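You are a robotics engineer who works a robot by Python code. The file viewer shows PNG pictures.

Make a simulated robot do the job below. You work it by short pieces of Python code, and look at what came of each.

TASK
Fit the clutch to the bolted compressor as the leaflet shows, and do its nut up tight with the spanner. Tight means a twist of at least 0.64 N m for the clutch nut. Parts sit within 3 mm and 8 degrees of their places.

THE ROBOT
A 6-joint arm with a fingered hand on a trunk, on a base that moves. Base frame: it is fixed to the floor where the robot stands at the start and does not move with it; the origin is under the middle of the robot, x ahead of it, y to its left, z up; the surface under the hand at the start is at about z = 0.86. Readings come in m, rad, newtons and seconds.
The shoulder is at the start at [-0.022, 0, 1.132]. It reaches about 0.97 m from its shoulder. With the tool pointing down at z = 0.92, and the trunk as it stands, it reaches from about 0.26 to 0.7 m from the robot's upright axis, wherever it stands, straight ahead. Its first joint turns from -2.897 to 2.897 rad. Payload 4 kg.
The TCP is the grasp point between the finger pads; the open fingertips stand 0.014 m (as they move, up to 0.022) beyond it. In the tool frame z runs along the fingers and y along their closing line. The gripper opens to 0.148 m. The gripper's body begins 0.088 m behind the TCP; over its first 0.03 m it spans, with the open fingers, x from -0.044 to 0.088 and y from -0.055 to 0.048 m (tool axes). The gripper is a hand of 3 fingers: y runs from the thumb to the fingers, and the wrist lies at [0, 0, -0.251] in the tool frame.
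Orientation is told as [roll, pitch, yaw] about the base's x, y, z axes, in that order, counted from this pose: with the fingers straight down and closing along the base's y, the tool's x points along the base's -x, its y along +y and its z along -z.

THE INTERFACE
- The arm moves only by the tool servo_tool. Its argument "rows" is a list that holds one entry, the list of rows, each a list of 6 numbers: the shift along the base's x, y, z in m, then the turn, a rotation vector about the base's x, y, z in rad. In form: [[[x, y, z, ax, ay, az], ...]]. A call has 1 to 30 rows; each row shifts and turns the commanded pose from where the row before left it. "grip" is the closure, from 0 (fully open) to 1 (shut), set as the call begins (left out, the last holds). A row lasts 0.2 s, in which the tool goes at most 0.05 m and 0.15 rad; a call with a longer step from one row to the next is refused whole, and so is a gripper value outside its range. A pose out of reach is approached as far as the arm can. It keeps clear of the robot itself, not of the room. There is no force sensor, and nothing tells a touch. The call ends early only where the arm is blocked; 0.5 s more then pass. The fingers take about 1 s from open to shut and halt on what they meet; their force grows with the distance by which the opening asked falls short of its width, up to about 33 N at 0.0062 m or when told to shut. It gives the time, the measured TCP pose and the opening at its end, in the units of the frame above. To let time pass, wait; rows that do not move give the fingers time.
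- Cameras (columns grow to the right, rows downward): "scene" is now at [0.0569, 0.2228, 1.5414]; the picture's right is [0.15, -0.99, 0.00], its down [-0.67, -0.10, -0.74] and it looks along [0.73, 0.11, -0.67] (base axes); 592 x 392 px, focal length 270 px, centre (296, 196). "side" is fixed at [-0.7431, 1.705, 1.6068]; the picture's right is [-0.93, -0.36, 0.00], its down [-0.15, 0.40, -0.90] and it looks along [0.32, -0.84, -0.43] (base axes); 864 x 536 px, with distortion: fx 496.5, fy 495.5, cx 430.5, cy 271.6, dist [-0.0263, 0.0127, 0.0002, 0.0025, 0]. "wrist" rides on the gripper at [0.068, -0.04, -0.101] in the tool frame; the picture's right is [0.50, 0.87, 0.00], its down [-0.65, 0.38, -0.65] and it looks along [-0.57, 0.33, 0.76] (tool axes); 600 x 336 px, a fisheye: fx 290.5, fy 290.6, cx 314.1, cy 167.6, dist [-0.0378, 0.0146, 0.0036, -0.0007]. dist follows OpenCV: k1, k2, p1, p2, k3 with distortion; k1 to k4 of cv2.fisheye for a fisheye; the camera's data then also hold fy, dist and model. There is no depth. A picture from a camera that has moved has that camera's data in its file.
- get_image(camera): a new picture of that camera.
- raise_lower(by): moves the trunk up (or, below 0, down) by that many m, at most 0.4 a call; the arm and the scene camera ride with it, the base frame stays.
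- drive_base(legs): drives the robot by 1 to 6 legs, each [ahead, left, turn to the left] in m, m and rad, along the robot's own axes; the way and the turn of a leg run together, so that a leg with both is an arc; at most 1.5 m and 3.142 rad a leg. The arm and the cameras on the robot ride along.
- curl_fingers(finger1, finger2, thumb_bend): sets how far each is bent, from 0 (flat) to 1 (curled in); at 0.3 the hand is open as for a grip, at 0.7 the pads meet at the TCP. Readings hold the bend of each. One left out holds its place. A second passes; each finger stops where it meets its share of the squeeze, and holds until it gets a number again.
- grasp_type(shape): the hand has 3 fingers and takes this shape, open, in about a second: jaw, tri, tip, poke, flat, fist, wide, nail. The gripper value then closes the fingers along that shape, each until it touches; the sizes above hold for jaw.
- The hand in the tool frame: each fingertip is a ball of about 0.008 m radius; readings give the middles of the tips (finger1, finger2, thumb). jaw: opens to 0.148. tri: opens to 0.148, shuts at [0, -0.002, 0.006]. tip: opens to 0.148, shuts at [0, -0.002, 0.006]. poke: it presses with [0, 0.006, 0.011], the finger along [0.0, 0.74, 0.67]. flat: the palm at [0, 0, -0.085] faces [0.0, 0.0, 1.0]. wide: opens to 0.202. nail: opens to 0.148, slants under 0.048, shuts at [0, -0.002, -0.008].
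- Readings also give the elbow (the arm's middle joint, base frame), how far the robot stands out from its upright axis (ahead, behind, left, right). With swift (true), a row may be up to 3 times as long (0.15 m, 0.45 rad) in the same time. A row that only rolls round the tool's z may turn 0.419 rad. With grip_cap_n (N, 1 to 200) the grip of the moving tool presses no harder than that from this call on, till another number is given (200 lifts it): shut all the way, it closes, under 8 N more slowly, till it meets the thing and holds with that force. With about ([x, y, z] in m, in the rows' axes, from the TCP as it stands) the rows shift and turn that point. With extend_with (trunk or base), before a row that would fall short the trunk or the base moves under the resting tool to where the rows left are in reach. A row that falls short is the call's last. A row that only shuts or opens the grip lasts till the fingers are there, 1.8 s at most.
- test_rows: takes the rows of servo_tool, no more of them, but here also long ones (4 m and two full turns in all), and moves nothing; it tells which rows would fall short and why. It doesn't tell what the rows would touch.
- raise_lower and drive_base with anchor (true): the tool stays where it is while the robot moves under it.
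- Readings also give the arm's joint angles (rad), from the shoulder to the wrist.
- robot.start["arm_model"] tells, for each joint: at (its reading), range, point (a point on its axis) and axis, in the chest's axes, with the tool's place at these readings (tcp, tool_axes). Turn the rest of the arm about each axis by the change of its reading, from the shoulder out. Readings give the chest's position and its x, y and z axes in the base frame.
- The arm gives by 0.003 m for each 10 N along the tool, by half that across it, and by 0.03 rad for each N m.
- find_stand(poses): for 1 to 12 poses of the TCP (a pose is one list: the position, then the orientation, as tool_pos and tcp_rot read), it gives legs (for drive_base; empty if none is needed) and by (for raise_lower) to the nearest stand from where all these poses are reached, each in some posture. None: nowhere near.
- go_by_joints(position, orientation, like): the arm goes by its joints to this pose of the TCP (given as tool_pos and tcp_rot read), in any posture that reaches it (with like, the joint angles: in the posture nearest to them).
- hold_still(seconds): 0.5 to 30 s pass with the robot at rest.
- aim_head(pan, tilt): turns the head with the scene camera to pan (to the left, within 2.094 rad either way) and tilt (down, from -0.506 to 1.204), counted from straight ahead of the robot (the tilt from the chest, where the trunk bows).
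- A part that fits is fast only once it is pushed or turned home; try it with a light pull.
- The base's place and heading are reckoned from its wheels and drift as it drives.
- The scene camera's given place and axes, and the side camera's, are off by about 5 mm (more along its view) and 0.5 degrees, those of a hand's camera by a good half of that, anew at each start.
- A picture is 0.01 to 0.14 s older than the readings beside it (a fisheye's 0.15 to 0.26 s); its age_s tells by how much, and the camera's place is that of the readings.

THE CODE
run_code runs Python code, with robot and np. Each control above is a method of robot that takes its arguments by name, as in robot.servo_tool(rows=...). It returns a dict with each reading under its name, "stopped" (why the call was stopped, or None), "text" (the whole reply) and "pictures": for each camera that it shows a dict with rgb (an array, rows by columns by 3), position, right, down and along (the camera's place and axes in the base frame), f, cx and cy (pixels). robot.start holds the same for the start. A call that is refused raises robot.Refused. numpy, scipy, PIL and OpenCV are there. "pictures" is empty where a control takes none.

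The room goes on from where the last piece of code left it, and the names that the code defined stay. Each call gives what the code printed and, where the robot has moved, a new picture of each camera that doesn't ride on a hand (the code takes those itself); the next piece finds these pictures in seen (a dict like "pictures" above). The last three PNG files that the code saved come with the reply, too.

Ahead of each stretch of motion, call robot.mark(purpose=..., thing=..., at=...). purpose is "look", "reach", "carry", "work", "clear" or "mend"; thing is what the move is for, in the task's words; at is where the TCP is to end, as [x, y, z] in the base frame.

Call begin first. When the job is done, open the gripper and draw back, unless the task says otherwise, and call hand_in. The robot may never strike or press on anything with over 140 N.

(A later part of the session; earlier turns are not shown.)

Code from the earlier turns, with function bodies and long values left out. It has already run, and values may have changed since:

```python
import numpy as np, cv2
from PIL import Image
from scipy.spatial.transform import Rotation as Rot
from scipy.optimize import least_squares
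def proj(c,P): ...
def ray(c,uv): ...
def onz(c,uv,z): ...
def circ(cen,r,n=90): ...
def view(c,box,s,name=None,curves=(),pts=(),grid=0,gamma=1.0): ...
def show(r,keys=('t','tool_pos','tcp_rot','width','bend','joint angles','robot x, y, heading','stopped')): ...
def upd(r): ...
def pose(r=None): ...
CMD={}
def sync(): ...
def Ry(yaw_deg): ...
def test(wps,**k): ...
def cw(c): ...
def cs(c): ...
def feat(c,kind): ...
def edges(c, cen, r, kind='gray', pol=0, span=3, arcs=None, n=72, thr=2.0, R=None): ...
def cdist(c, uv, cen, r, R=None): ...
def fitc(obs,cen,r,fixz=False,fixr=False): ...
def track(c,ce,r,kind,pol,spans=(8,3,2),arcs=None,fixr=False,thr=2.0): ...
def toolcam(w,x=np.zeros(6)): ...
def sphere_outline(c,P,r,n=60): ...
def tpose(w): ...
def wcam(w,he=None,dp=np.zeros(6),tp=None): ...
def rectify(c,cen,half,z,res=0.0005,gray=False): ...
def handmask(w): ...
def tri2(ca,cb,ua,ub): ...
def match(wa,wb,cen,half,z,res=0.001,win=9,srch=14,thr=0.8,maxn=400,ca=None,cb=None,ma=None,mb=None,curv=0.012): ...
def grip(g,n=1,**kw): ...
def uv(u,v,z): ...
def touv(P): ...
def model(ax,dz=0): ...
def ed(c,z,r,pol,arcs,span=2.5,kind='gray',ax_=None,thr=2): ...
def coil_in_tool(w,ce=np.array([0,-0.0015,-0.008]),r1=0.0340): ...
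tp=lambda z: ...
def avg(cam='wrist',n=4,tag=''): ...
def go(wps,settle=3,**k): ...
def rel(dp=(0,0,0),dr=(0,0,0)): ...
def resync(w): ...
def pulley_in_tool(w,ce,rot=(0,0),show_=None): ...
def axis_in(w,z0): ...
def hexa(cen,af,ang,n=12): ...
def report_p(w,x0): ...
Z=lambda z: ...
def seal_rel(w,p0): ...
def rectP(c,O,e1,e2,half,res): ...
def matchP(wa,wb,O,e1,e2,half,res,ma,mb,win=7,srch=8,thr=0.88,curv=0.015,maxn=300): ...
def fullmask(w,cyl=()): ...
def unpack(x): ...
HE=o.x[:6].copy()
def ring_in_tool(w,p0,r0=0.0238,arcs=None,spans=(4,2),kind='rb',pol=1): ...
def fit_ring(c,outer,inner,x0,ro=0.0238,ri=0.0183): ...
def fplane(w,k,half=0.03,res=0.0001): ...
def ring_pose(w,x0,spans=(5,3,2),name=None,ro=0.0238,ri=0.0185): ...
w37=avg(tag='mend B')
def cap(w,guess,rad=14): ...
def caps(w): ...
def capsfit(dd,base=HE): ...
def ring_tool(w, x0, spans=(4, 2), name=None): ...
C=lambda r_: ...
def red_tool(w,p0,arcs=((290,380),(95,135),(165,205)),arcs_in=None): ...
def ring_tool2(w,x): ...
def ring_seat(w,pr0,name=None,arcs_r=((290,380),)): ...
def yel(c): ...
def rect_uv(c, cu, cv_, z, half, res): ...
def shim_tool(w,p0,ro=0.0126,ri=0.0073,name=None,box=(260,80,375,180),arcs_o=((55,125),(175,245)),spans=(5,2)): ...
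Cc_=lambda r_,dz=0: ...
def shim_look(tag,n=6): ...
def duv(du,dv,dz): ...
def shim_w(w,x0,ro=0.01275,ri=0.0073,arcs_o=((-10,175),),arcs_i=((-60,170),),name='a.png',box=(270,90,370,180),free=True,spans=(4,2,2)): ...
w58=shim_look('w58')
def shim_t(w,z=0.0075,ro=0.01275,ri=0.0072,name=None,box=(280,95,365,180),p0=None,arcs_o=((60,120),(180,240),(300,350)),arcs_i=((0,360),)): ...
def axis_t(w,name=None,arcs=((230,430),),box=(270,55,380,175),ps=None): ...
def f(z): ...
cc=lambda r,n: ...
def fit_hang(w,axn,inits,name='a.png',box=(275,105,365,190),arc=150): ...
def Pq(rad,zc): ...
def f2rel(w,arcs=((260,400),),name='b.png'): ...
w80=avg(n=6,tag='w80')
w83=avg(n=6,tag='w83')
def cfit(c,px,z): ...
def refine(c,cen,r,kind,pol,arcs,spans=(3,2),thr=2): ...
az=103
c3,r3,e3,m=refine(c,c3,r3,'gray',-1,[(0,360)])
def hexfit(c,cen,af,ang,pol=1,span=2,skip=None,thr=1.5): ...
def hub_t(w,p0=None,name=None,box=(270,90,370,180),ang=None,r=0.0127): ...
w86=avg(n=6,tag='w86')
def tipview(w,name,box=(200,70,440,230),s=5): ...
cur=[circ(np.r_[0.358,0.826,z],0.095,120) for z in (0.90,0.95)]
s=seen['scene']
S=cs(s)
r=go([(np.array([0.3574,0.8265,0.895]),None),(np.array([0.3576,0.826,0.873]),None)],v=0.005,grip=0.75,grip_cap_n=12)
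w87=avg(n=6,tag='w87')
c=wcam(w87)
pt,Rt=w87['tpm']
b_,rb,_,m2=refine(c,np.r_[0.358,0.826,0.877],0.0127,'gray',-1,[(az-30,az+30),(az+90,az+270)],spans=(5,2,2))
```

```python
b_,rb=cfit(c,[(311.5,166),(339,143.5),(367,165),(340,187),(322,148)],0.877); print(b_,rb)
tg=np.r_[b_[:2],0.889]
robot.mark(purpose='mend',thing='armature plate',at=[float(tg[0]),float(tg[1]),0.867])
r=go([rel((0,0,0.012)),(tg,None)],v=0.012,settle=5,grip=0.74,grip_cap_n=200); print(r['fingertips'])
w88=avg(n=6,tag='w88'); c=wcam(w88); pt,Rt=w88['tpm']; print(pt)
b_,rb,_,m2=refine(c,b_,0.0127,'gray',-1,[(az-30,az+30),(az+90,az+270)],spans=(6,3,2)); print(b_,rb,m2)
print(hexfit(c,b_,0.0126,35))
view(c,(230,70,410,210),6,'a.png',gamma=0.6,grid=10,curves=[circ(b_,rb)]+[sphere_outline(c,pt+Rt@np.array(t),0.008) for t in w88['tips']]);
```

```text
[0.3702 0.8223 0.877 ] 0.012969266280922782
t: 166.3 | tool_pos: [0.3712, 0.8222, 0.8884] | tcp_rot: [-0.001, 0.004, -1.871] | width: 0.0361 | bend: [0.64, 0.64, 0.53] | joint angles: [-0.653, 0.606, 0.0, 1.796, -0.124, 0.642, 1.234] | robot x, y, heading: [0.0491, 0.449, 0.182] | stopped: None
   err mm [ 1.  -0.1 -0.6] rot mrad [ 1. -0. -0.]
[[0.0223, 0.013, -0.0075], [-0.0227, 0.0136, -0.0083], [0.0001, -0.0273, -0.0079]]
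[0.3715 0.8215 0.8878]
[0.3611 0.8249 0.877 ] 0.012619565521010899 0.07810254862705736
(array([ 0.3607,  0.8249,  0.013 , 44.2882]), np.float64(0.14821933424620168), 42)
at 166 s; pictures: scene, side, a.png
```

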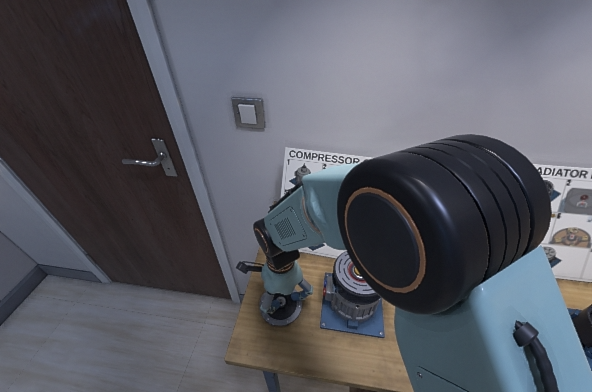

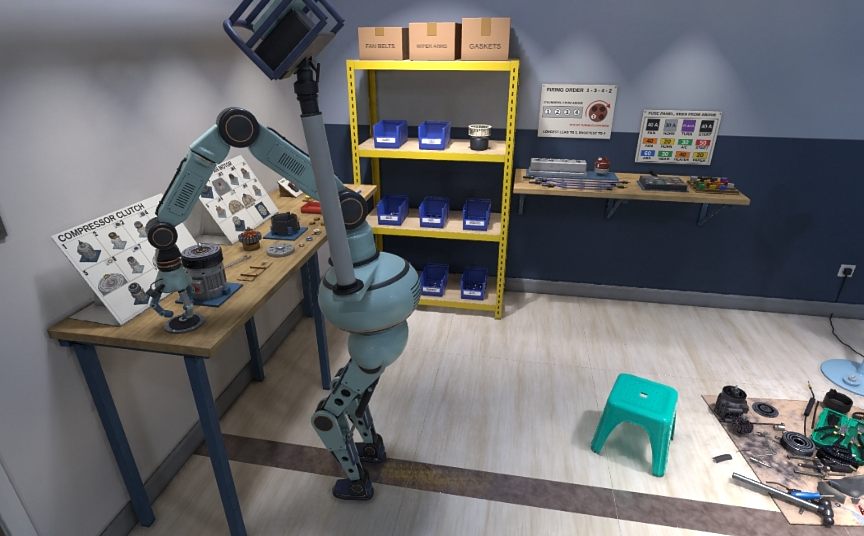

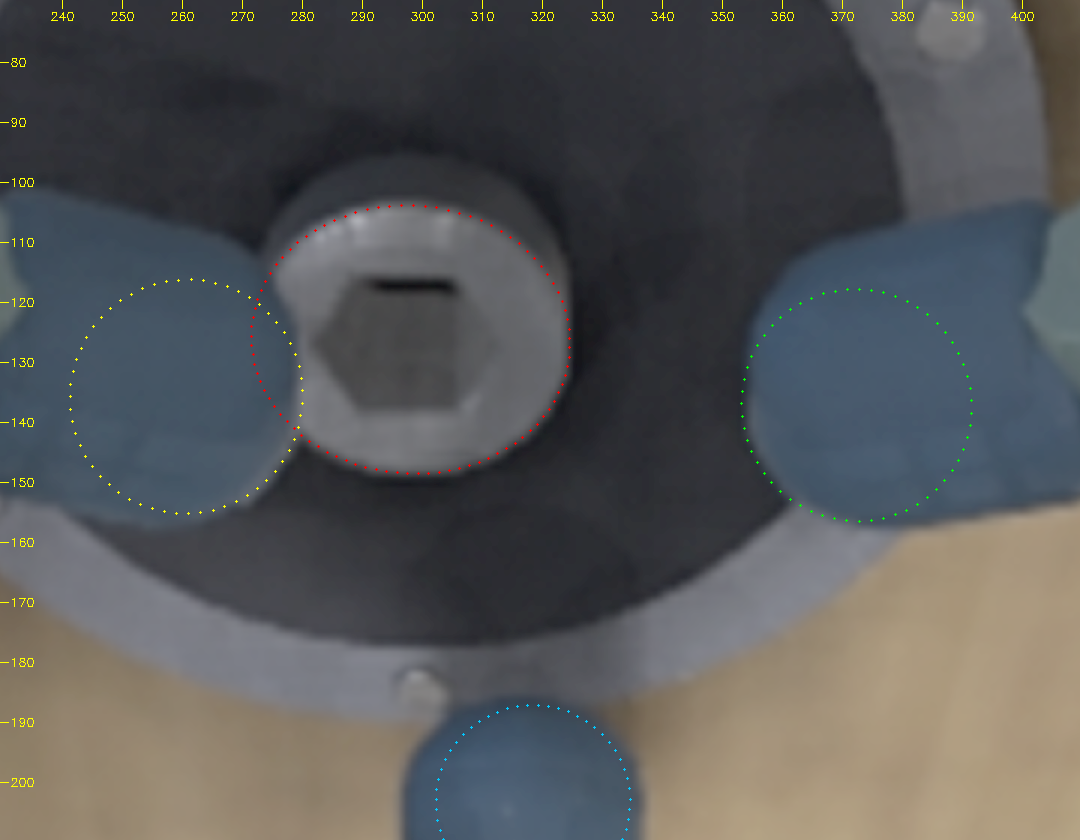

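```python
resync(w88)
tg=np.array([0.3607,0.8249,0.8675])
r=go([(tg+[0,0,0.017],None),(tg+[0,0,0.006],None),(tg,None)],v=0.007); print(r['fingertips'])
w89=avg(n=6,tag='w89'); c=wcam(w89); pt,Rt=w89['tpm']; print(pt)
b2,rb,_,m2=refine(c,b_,0.0127,'gray',-1,[(az-30,az+30),(az+90,az+270)],spans=(6,3,2)); print(b2,rb,m2)
view(c,(230,90,410,230),6,'a.png',gamma=0.6,grid=10,curves=[circ(b2,rb)]+[sphere_outline(c,pt+Rt@np.array(t),0.008) for t in w89['tips']]);
```

```text
t: 168.3 | tool_pos: [0.3627, 0.8255, 0.8683] | tcp_rot: [-0.001, 0.002, -1.871] | width: 0.0383 | bend: [0.64, 0.64, 0.53] | joint angles: [-0.67, 0.639, 0.0, 1.81, -0.136, 0.599, 1.264] | robot x, y, heading: [0.0491, 0.4489, 0.182] | stopped: None
   err mm [2.  0.6 0.8] rot mrad [-1.  0. -2.]
[[0.0223, 0.013, -0.0075], [-0.0227, 0.0136, -0.0083], [0.0001, -0.0273, -0.0079]]
[0.3624 0.8252 0.8683]
[0.3622 0.8249 0.877 ] 0.01274572709554264 0.10219596242010065
at 168 s; pictures: scene, side, a.png
```

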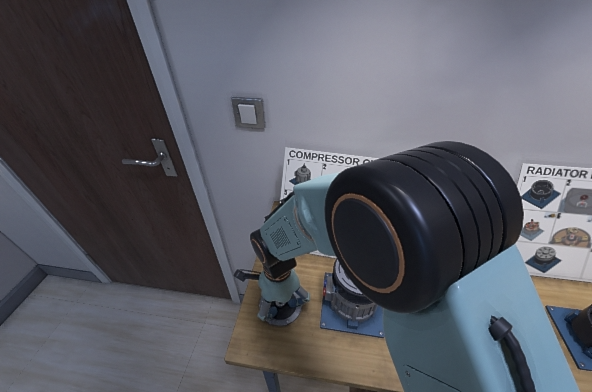

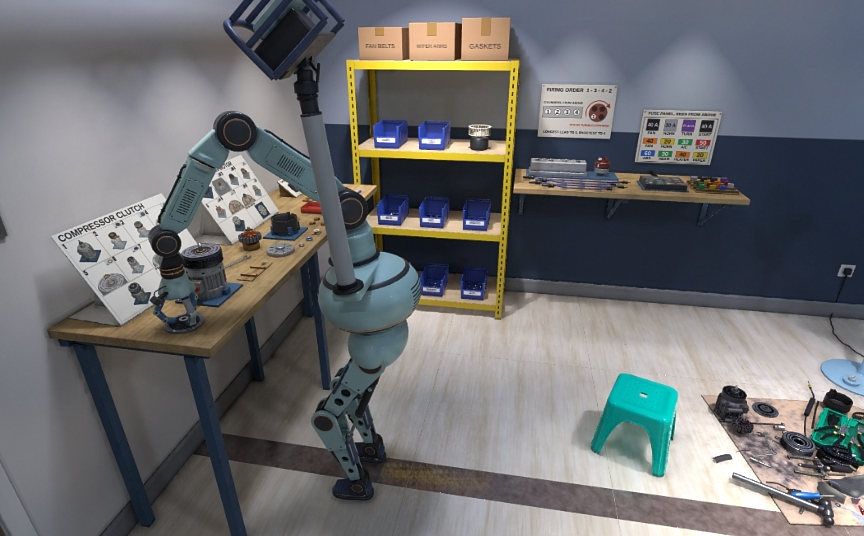

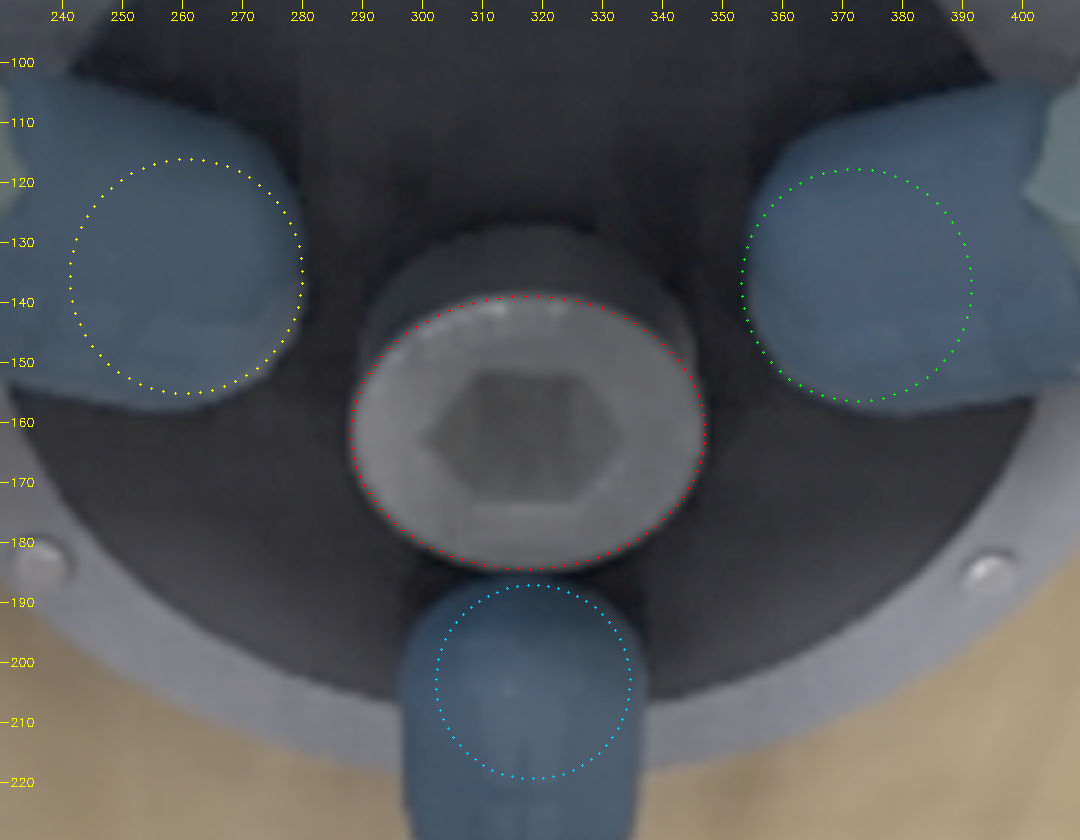

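```python
r=go([rel((0,0,-0.0015))],v=0.002,settle=1)
r=grip(1.0,n=4,grip_cap_n=12)
w90=avg(n=6,tag='w90'); pf,p=hub_t(w90,(0,0,-0.009),'a.png',box=(260,110,380,215),ang=330)
```

```text
t: 169.0 | tool_pos: [0.3622, 0.8255, 0.8678] | tcp_rot: [-0.001, 0.004, -1.871] | width: 0.0388 | bend: [0.64, 0.64, 0.53] | joint angles: [-0.67, 0.639, 0.0, 1.812, -0.136, 0.593, 1.265] | robot x, y, heading: [0.0491, 0.449, 0.182] | stopped: None
   err mm [1.5 0.6 1.8] rot mrad [ 1. -0. -2.]
t: 170.3 | tool_pos: [0.3626, 0.8258, 0.8678] | tcp_rot: [-0.001, 0.004, -1.871] | width: 0.0208 | bend: [0.7, 0.71, 0.58] | joint angles: [-0.67, 0.639, 0.0, 1.81, -0.136, 0.595, 1.265] | robot x, y, heading: [0.0491, 0.4489, 0.182] | stopped: None
   tips [[0.0154, 0.0089, -0.008], [-0.0147, 0.0095, -0.0093], [0.0002, -0.0187, -0.0093]]
hub in tool: free [-0.0004 -0.0001 -0.0091]  fixed z [-0.0005 -0.0001 -0.009 ] r 0.01272 35
hex in tool [ -0.0002  -0.0003   0.0121 330.1274] 0.112674788393666 42
at 170 s; pictures: scene, side, a.png
```

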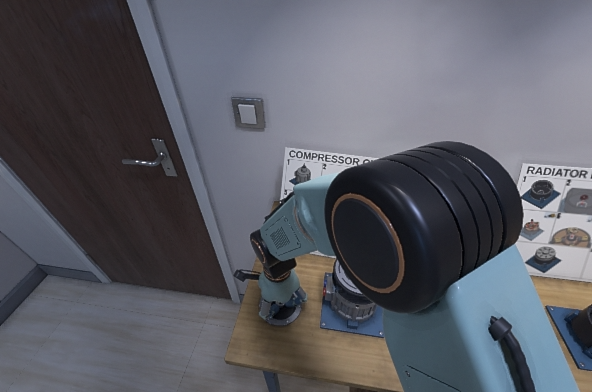

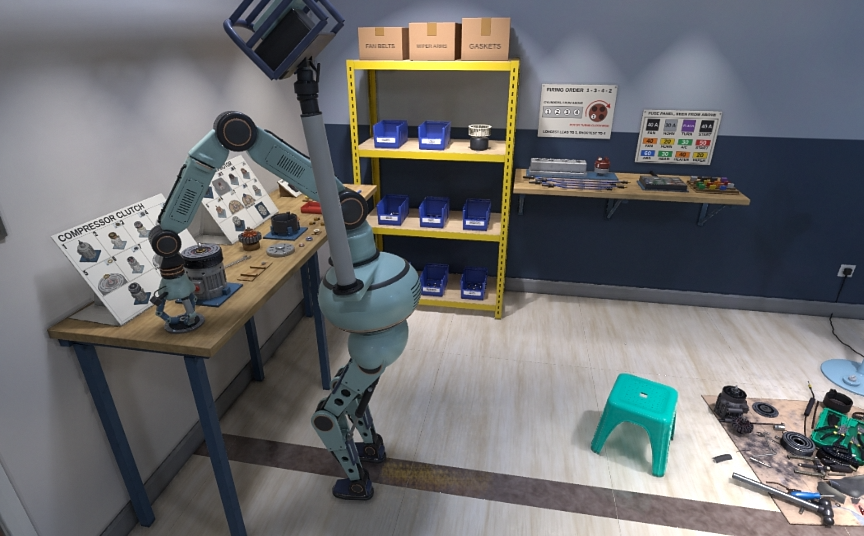

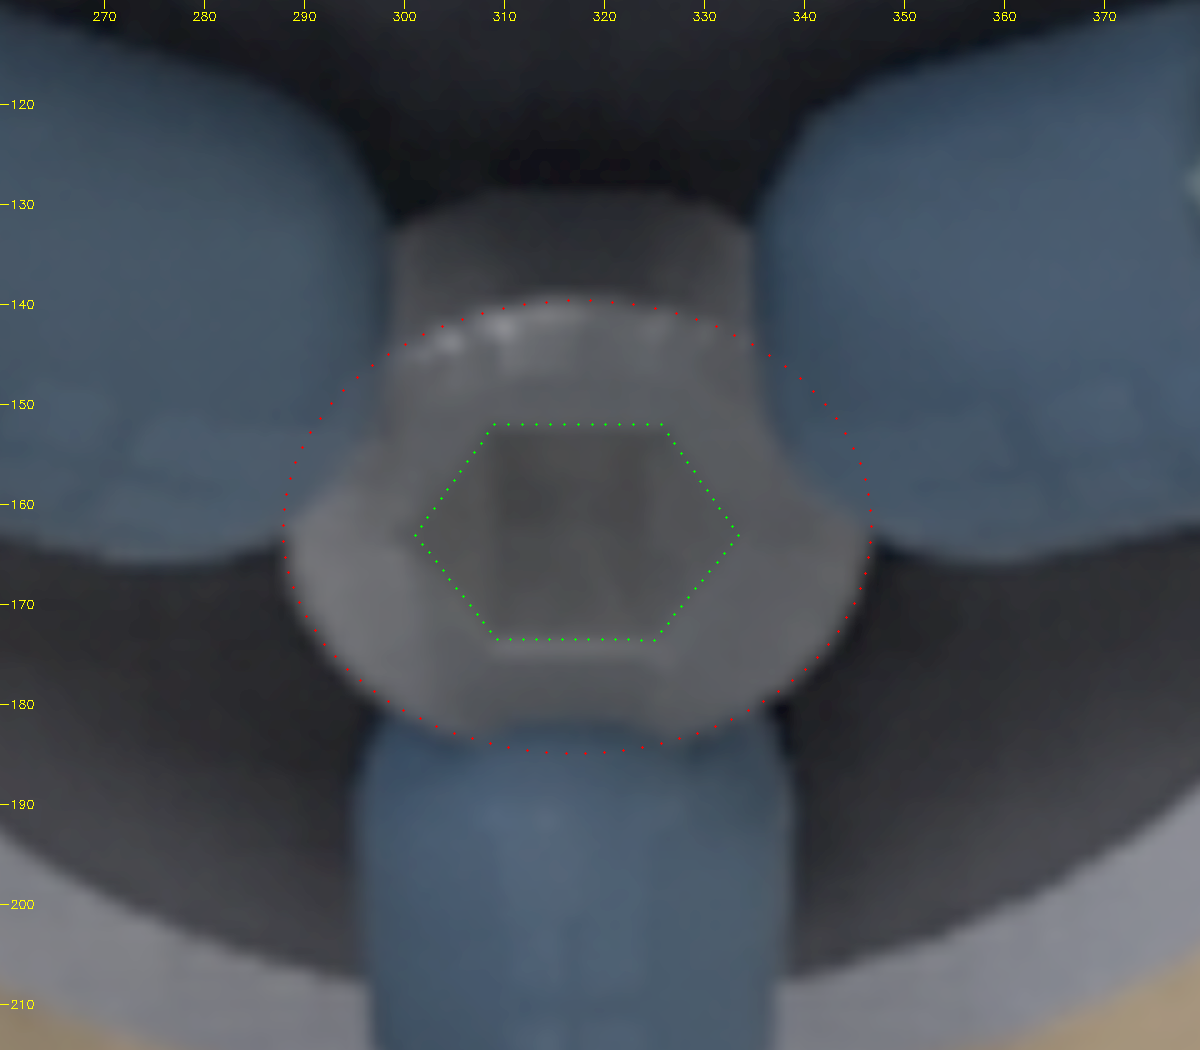

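```python
robot.mark(purpose='carry',thing='armature plate',at=[0.4243,0.656,1.025])
r=go([rel((0,0,0.014))],v=0.006,settle=3); print(r['fingertips'])
w91=avg(n=6,tag='w91'); pf,p=hub_t(w91,(0,0,-0.009),'a.png',box=(260,110,380,215),ang=330)
view(wcam(w91),(170,30,470,260),4,'b.png',gamma=0.7);
```

```text
t: 171.9 | tool_pos: [0.3618, 0.8267, 0.8807] | tcp_rot: [-0.001, 0.004, -1.871] | width: 0.02 | bend: [0.71, 0.71, 0.58] | joint angles: [-0.674, 0.614, 0.0, 1.81, -0.133, 0.62, 1.262] | robot x, y, heading: [0.0491, 0.4489, 0.182] | stopped: None
   err mm [1.1 1.8 0.7] rot mrad [ 1. -0. -2.]
[[0.0136, 0.0077, -0.0088], [-0.0145, 0.0077, -0.0085], [-0.0006, -0.0173, -0.0093]]
hub in tool: free [-0.0005 -0.0006 -0.0101]  fixed z [-0.0013 -0.0001 -0.009 ] r 0.01285 35
hex in tool [ -0.0012  -0.0004   0.0128 328.1883] 0.2524327139785481 42
at 172 s; pictures: scene, side, a.png, b.png
```

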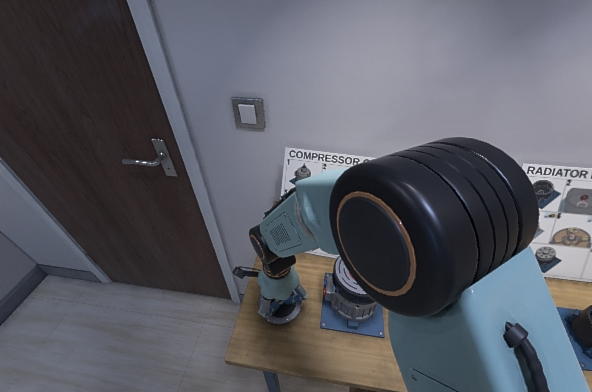

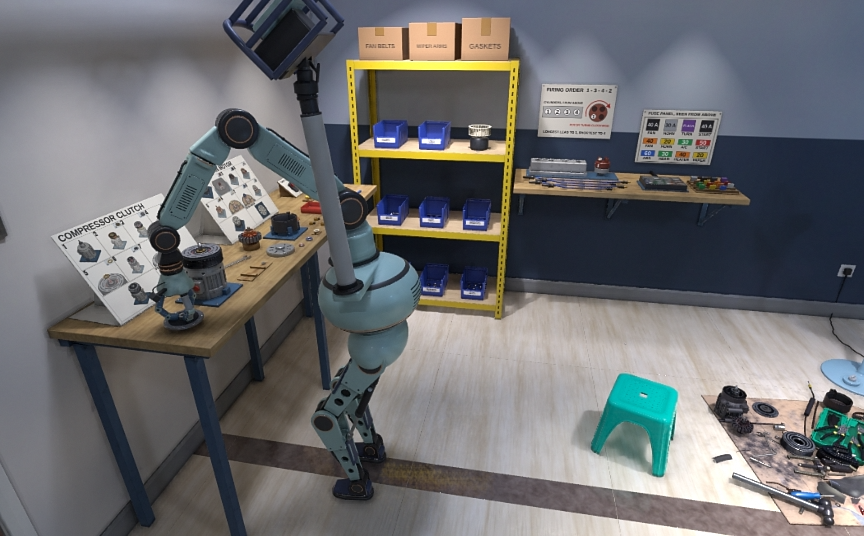

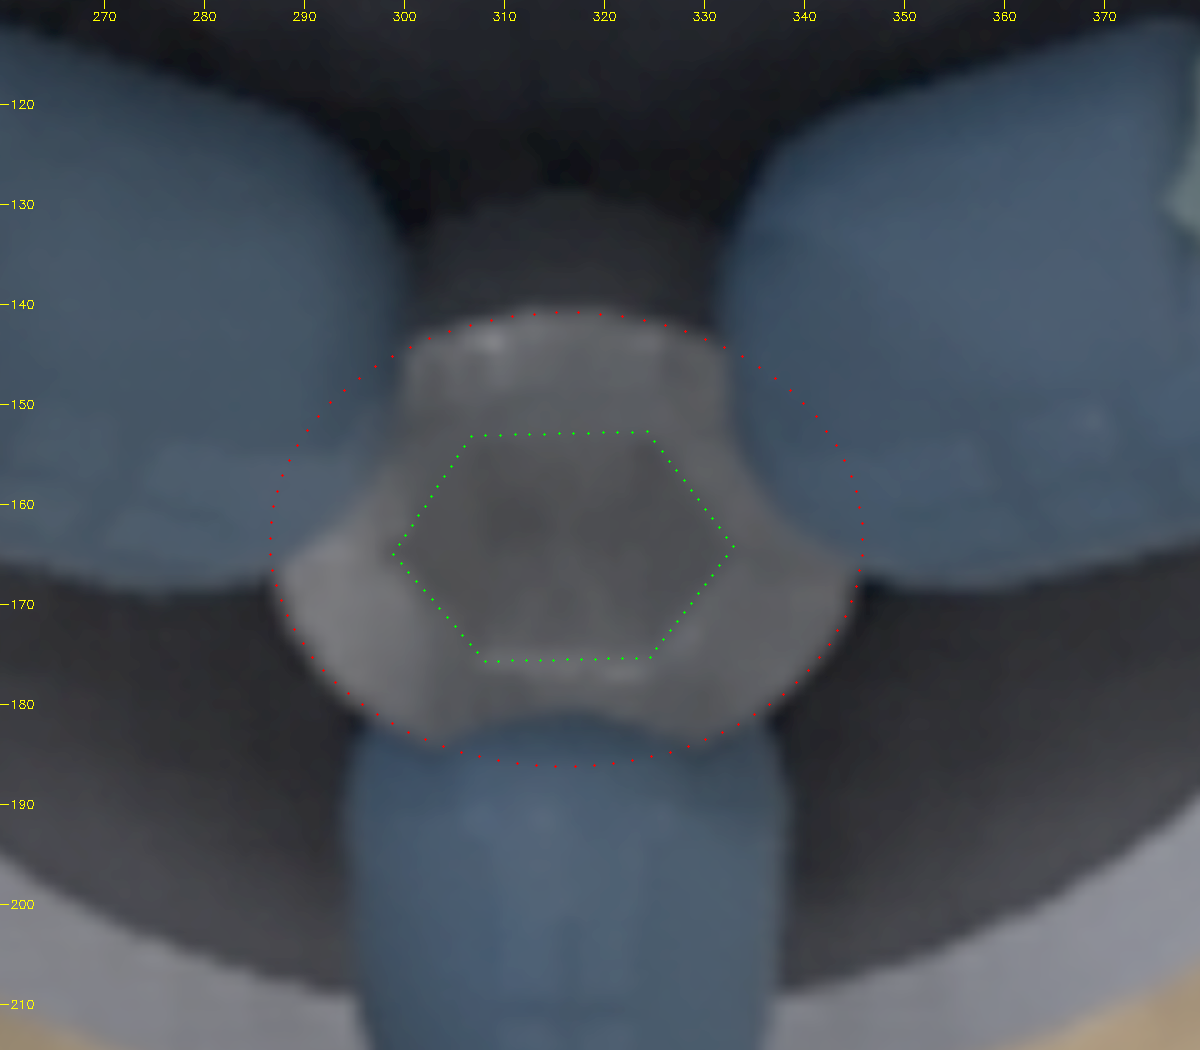

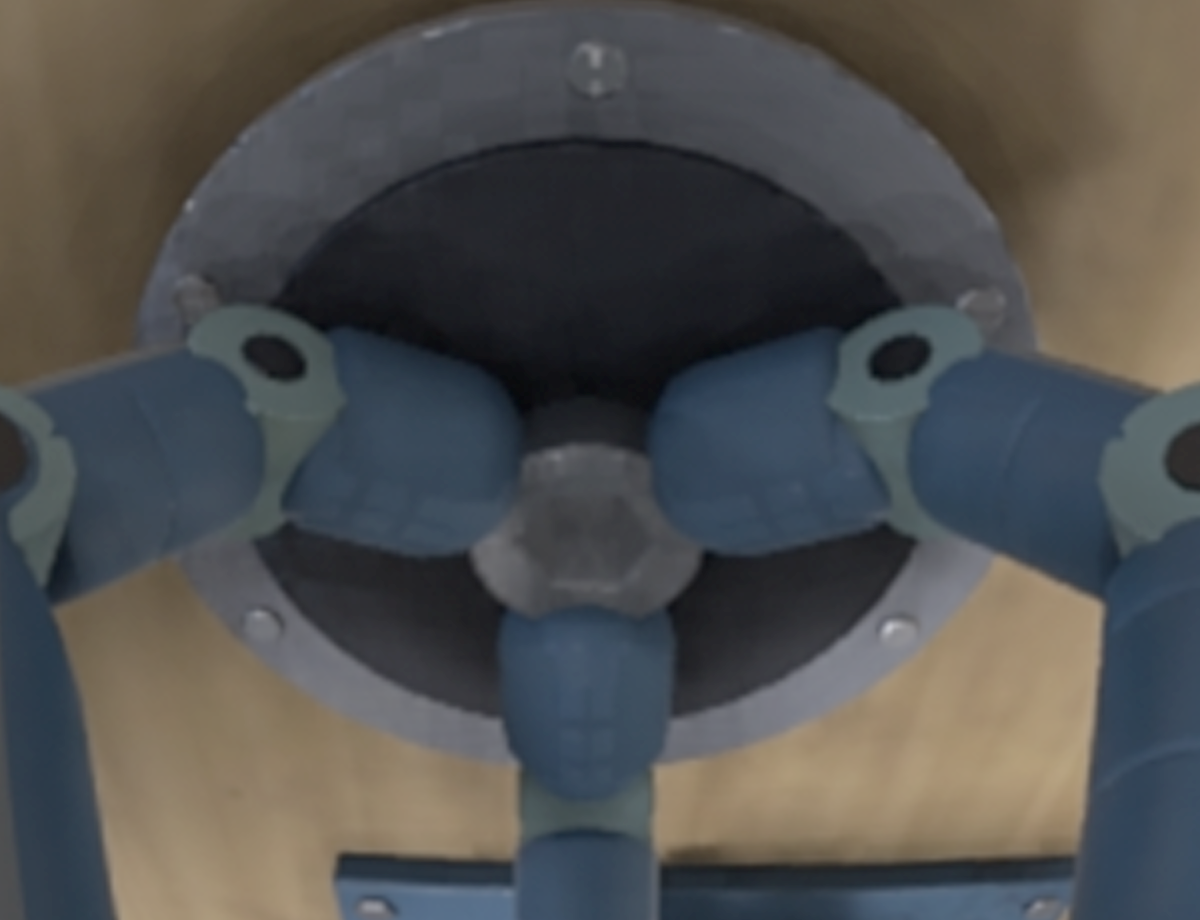

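```python
def blob(c,px,rad=5):
    F=feat(c,'gray'); x,y=px
    for it in range(3):
        xs,ys=np.meshgrid(np.arange(int(x)-rad-2,int(x)+rad+4),np.arange(int(y)-rad-2,int(y)+rad+4)); d=np.hypot(xs-x,ys-y); v=F[ys,xs]
        bg=np.median(v[(d>rad)&(d<rad+2)]); wv=np.clip(np.abs(v-bg)-2,0,12)*(d<rad); x=(wv*xs).sum()/wv.sum(); y=(wv*ys).sum()/wv.sum()
    return np.array([x,y])
# model from w83 (plate flat on the table)
c=wcam(w83); RV=np.array([blob(c,q) for q in [(341.5,26),(398.5,77),(378.5,138),(314,157.5),(263,55)]])
best=None
for z in np.arange(0.863,0.870,0.0005):
    P=onz(c,RV,z)[:,:2]; cc_,rr=cfit(c,RV,z); d=np.linalg.norm(cc_[:2]-c3[:2]); 
    if best is None or d<best[0]: best=(d,z,rr,(np.degrees(np.arctan2(*(P-cc_[:2]).T[::-1]))%60))
print('rivets',best)
def plate_t(w,x0,name=None,riv=None):
    tc=toolcam(w,HE); x=np.array(x0,float)
    A=[(295,365),(65,125),(175,235)]
    for sp in (4,2,2):
        R=Rot.from_rotvec([x[3],x[4],0]).as_matrix(); n=R[:,2]
        e1=edges(tc,x[:3],0.0127,'gray',-1,sp,[(305,355),(70,110),(190,230)],thr=2,R=R)
        e2=edges(tc,x[:3]+n*0.0095,0.0414,'gray',1,sp,[(290,370),(65,128),(172,235)],thr=3,R=R)
        e3=edges(tc,x[:3]+n*0.0122,0.0548,'rb',1,sp,[(60,128),(172,240)],thr=1,R=R) if name!='norim' else np.zeros((0,2))
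        def f(z):
            R=Rot.from_rotvec([z[3],z[4],0]).as_matrix(); n=R[:,2]
            return np.r_[cdist(tc,e1,z[:3],0.0127,R),cdist(tc,e2,z[:3]+n*0.0095,0.0414,R)]
        o=least_squares(f,x,loss='soft_l1',f_scale=0.3,x_scale=[1e-3]*3+[.02]*2); x=o.x
    R=Rot.from_rotvec([x[3],x[4],0]).as_matrix(); n=R[:,2]
    print('plate in tool',x[:3],'tilt deg',np.degrees(x[3:]).round(2),np.median(np.abs(o.fun)).round(2),len(e1),len(e2))
    if riv is not None:
        q=np.array([blob(tc,a) for a in riv]); d=ray(tc,q); cen=x[:3]+n*(0.877-best[1]); t=((cen-tc['position'])@n)/(d@n); X=(tc['position']+d*t[:,None]-cen)@R
        print('rivet r',np.linalg.norm(X[:,:2],axis=1).round(4),'ang',(np.degrees(np.arctan2(X[:,1],X[:,0]))%60).round(1))
    cc=lambda r,dz,m: x[:3]+n*dz+circ((0,0,0),r,m)@R.T
    if name: view(tc,(190,20,450,240),4.5,name,gamma=0.7,curves=[cc(0.0127,0,60),cc(0.0414,0.0095,150),cc(0.0548,0.0122,180)])
    return x
RIV=[(319,47.5),(415.5,106),(394.5,188),(235.5,186),(219,104)]
x90=plate_t(w90,(-0.0004,-0.0001,-0.009,0,0),None)
x91=plate_t(w91,(-0.0005,-0.0006,-0.010,0,0),'a.png',riv=RIV)
```

```text
rivets (np.float64(0.00023858428076279525), np.float64(0.8634999999999999), np.float64(0.04853171395959198), array([33.349 , 32.9831, 33.295 , 33.7295, 35.0983]))
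plate in tool [ 0.0001 -0.0004 -0.0097] tilt deg [0.4  0.24] 0.22 29 41
plate in tool [-0.     -0.0009 -0.0107] tilt deg [0.21 0.01] 0.2 29 39
rivet r [0.0484 0.0491 0.0503 0.05   0.049 ] ang [30.9 31.4 33.2 28.7 30.3]
at 172 s; pictures: a.png
```

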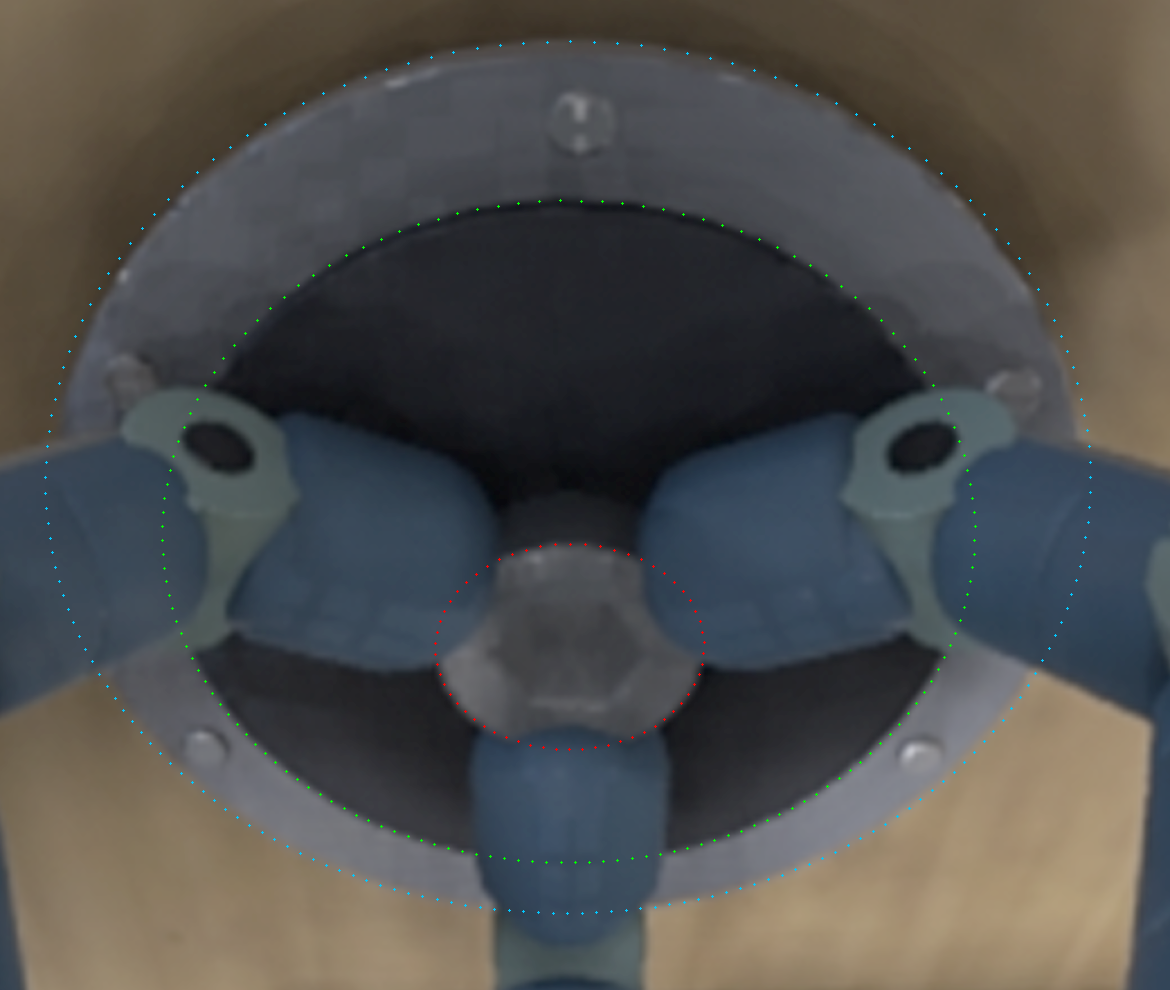

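```python
Rf=Ry(-108.0); off=Rf@np.array([-0.0002,-0.0008,0]); print(off)
tg=np.r_[np.array([0.4243,0.6560])-off[:2],1.060]
resync(w91)
r=go([(np.array([0.364,0.820,0.96]),None),(np.array([0.378,0.785,1.055]),Rf),(np.array([0.41,0.695,1.07]),Rf),(tg,Rf)],v=0.035); print(r['fingertips'])
w92=avg(n=6,tag='w92'); x92=plate_t(w92,x91,'a.png',riv=RIV)
c=wcam(w92); view(c,(150,0,490,200),3.5,'b.png',gamma=0.7,grid=20,curves=[circ(np.r_[0.4243,0.656,1.0157],0.060,200),circ(np.r_[0.4243,0.656,1.0157],0.055,200)]);
```

```text
[-0.0008  0.0001  0.    ]
t: 174.9 | tool_pos: [0.4245, 0.6557, 1.0612] | tcp_rot: [-0.001, -0.005, -1.885] | width: 0.0193 | bend: [0.71, 0.71, 0.58] | joint angles: [-0.326, 0.175, 0.0, 1.894, -0.052, 0.96, 0.853] | robot x, y, heading: [0.0491, 0.4489, 0.182] | stopped: None
   err mm [-0.6 -0.2  1.2] rot mrad [-4.  2. -0.]
[[0.0145, 0.0082, -0.0091], [-0.0145, 0.0077, -0.0085], [-0.0006, -0.0173, -0.0093]]
plate in tool [ 0.0002 -0.0007 -0.0101] tilt deg [1.02 0.44] 0.29 29 39
rivet r [0.0478 0.0481 0.0492 0.0505 0.0486] ang [29.8 35.6 34.8 28.3 30. ]
at 175 s; pictures: scene, side, a.png, b.png
```

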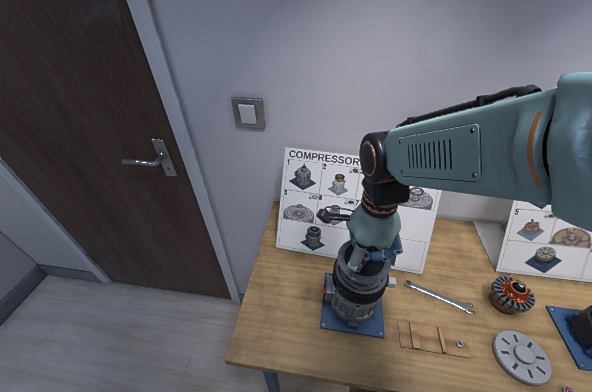

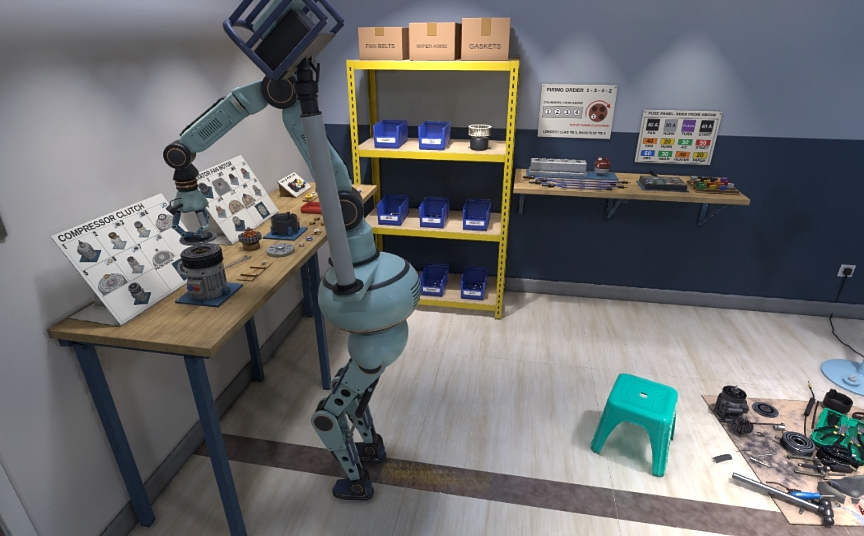

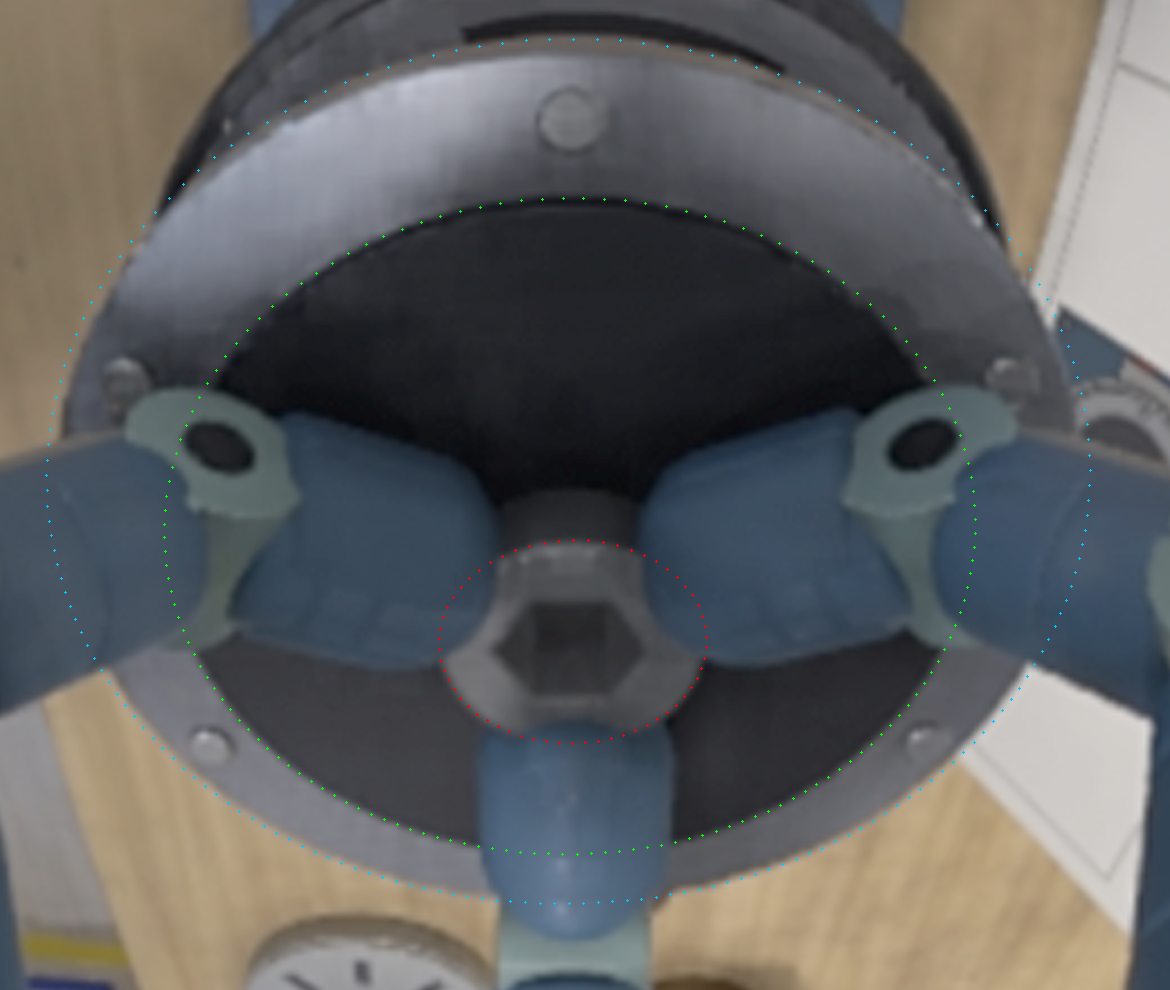

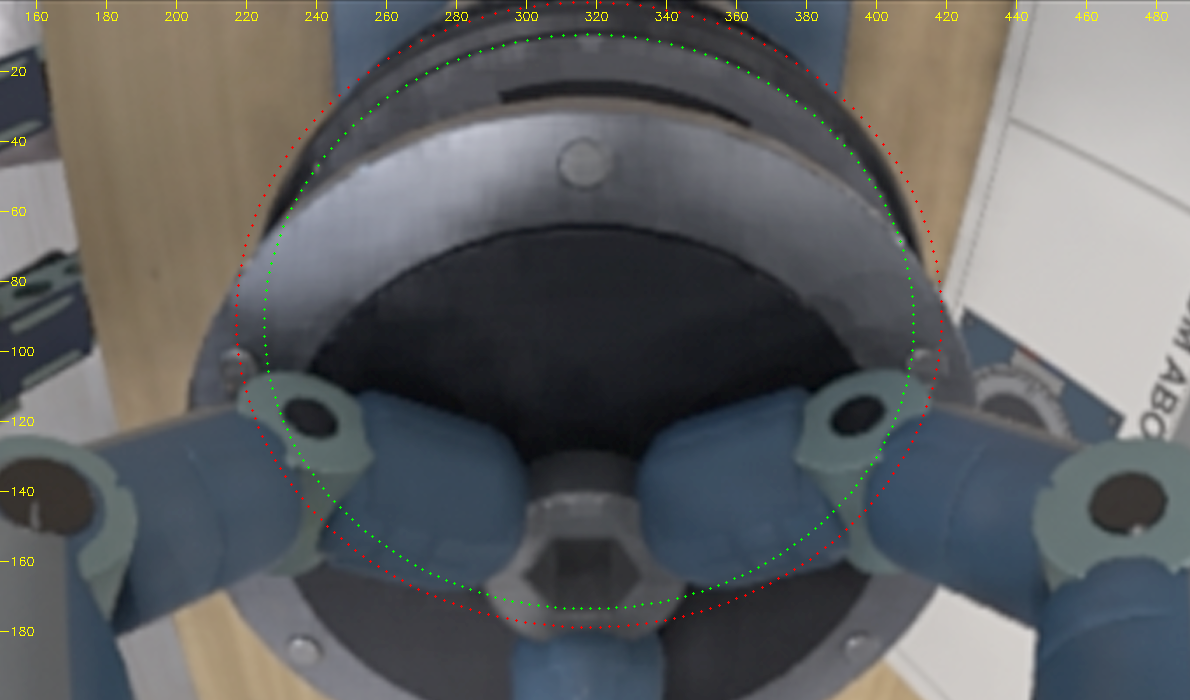

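```python
def polar(c,cen,z,r0=0.040,r1=0.066,a0=20,a1=186):
    a=np.radians(np.arange(a0,a1,0.2)); r=np.arange(r0,r1,0.0001)
    P=np.stack([cen[0]+r[:,None]*np.cos(a),cen[1]+r[:,None]*np.sin(a),np.full((len(r),len(a)),z)],-1).reshape(-1,3)
    q=proj(c,P).astype(np.float32).reshape(len(r),len(a),2)
    im=cv2.remap(np.ascontiguousarray(c['rgb']),q[...,0],q[...,1],cv2.INTER_CUBIC); im=(255*(im/255.)**0.6).astype(np.uint8)
    for v in np.arange(r0,r1,0.005): cv2.line(im,(0,int((v-r0)/0.0001)),(12,int((v-r0)/0.0001)),(255,255,0),1)
    return im
c80=wcam(w80); c92=wcam(w92)
Image.fromarray(np.vstack([polar(c80,(0.4240,0.6564),1.0157),polar(c92,(0.4243,0.656),1.0157)])).save('a.png')
print(w92['tpm'][0], w92['tpm'][0]+w92['tpm'][1]@(x92[:3]+[0,0,0.017]))
```

```text
[0.4241 0.6553 1.0601] [0.4235 0.6557 1.0531]
at 175 s; pictures: a.png
```

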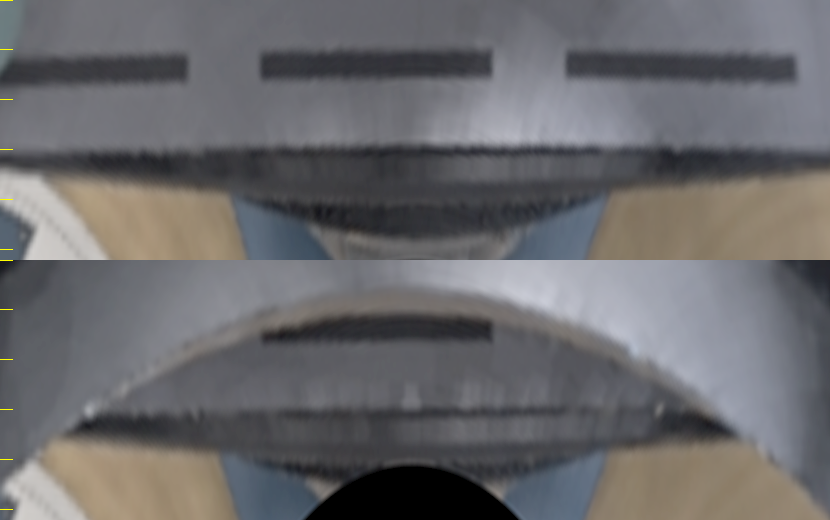

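```python
resync(w92); CMD['R']=Rf
r=go([rel((0.0008,0.0004,-0.010)),rel((0.0008,0.0004,-0.017))],v=0.006,settle=0,quiet=True,ease=False)
r=go([rel((0,0,-0.0075))],v=0.002,ease=False); print(r['fingertips'])
w93=avg(n=6,tag='w93'); x93=plate_t(w93,x92,'a.png',riv=RIV); c=wcam(w93)
print(w93['tpm'][0], w93['tpm'][0]+w93['tpm'][1]@(x93[:3]+[0,0,0.017]))
view(c,(270,120,370,200),11,'b.png',gamma=0.6,grid=10);
```

```text
t: 177.4 | tool_pos: [0.4262, 0.6556, 1.0342] | tcp_rot: [0.0, -0.005, -1.885] | width: 0.0186 | bend: [0.71, 0.71, 0.58] | joint angles: [-0.323, 0.209, 0.0, 1.925, -0.054, 0.894, 0.855] | robot x, y, heading: [0.0491, 0.449, 0.182] | stopped: None
   err mm [ 1.3 -0.1 -1.4] rot mrad [-5.  2. -0.]
[[0.0145, 0.0082, -0.0091], [-0.0145, 0.0077, -0.0085], [-0.0006, -0.0173, -0.0093]]
plate in tool [ 0.0003 -0.0007 -0.0101] tilt deg [0.43 0.35] 0.2 29 39
rivet r [0.0468 0.0479 0.0497 0.0511 0.0471] ang [30.5 34.1 32.7 28.  29.1]
[0.4257 0.655  1.035 ] [0.4251 0.6555 1.0281]
at 177 s; pictures: scene, side, a.png, b.png
```

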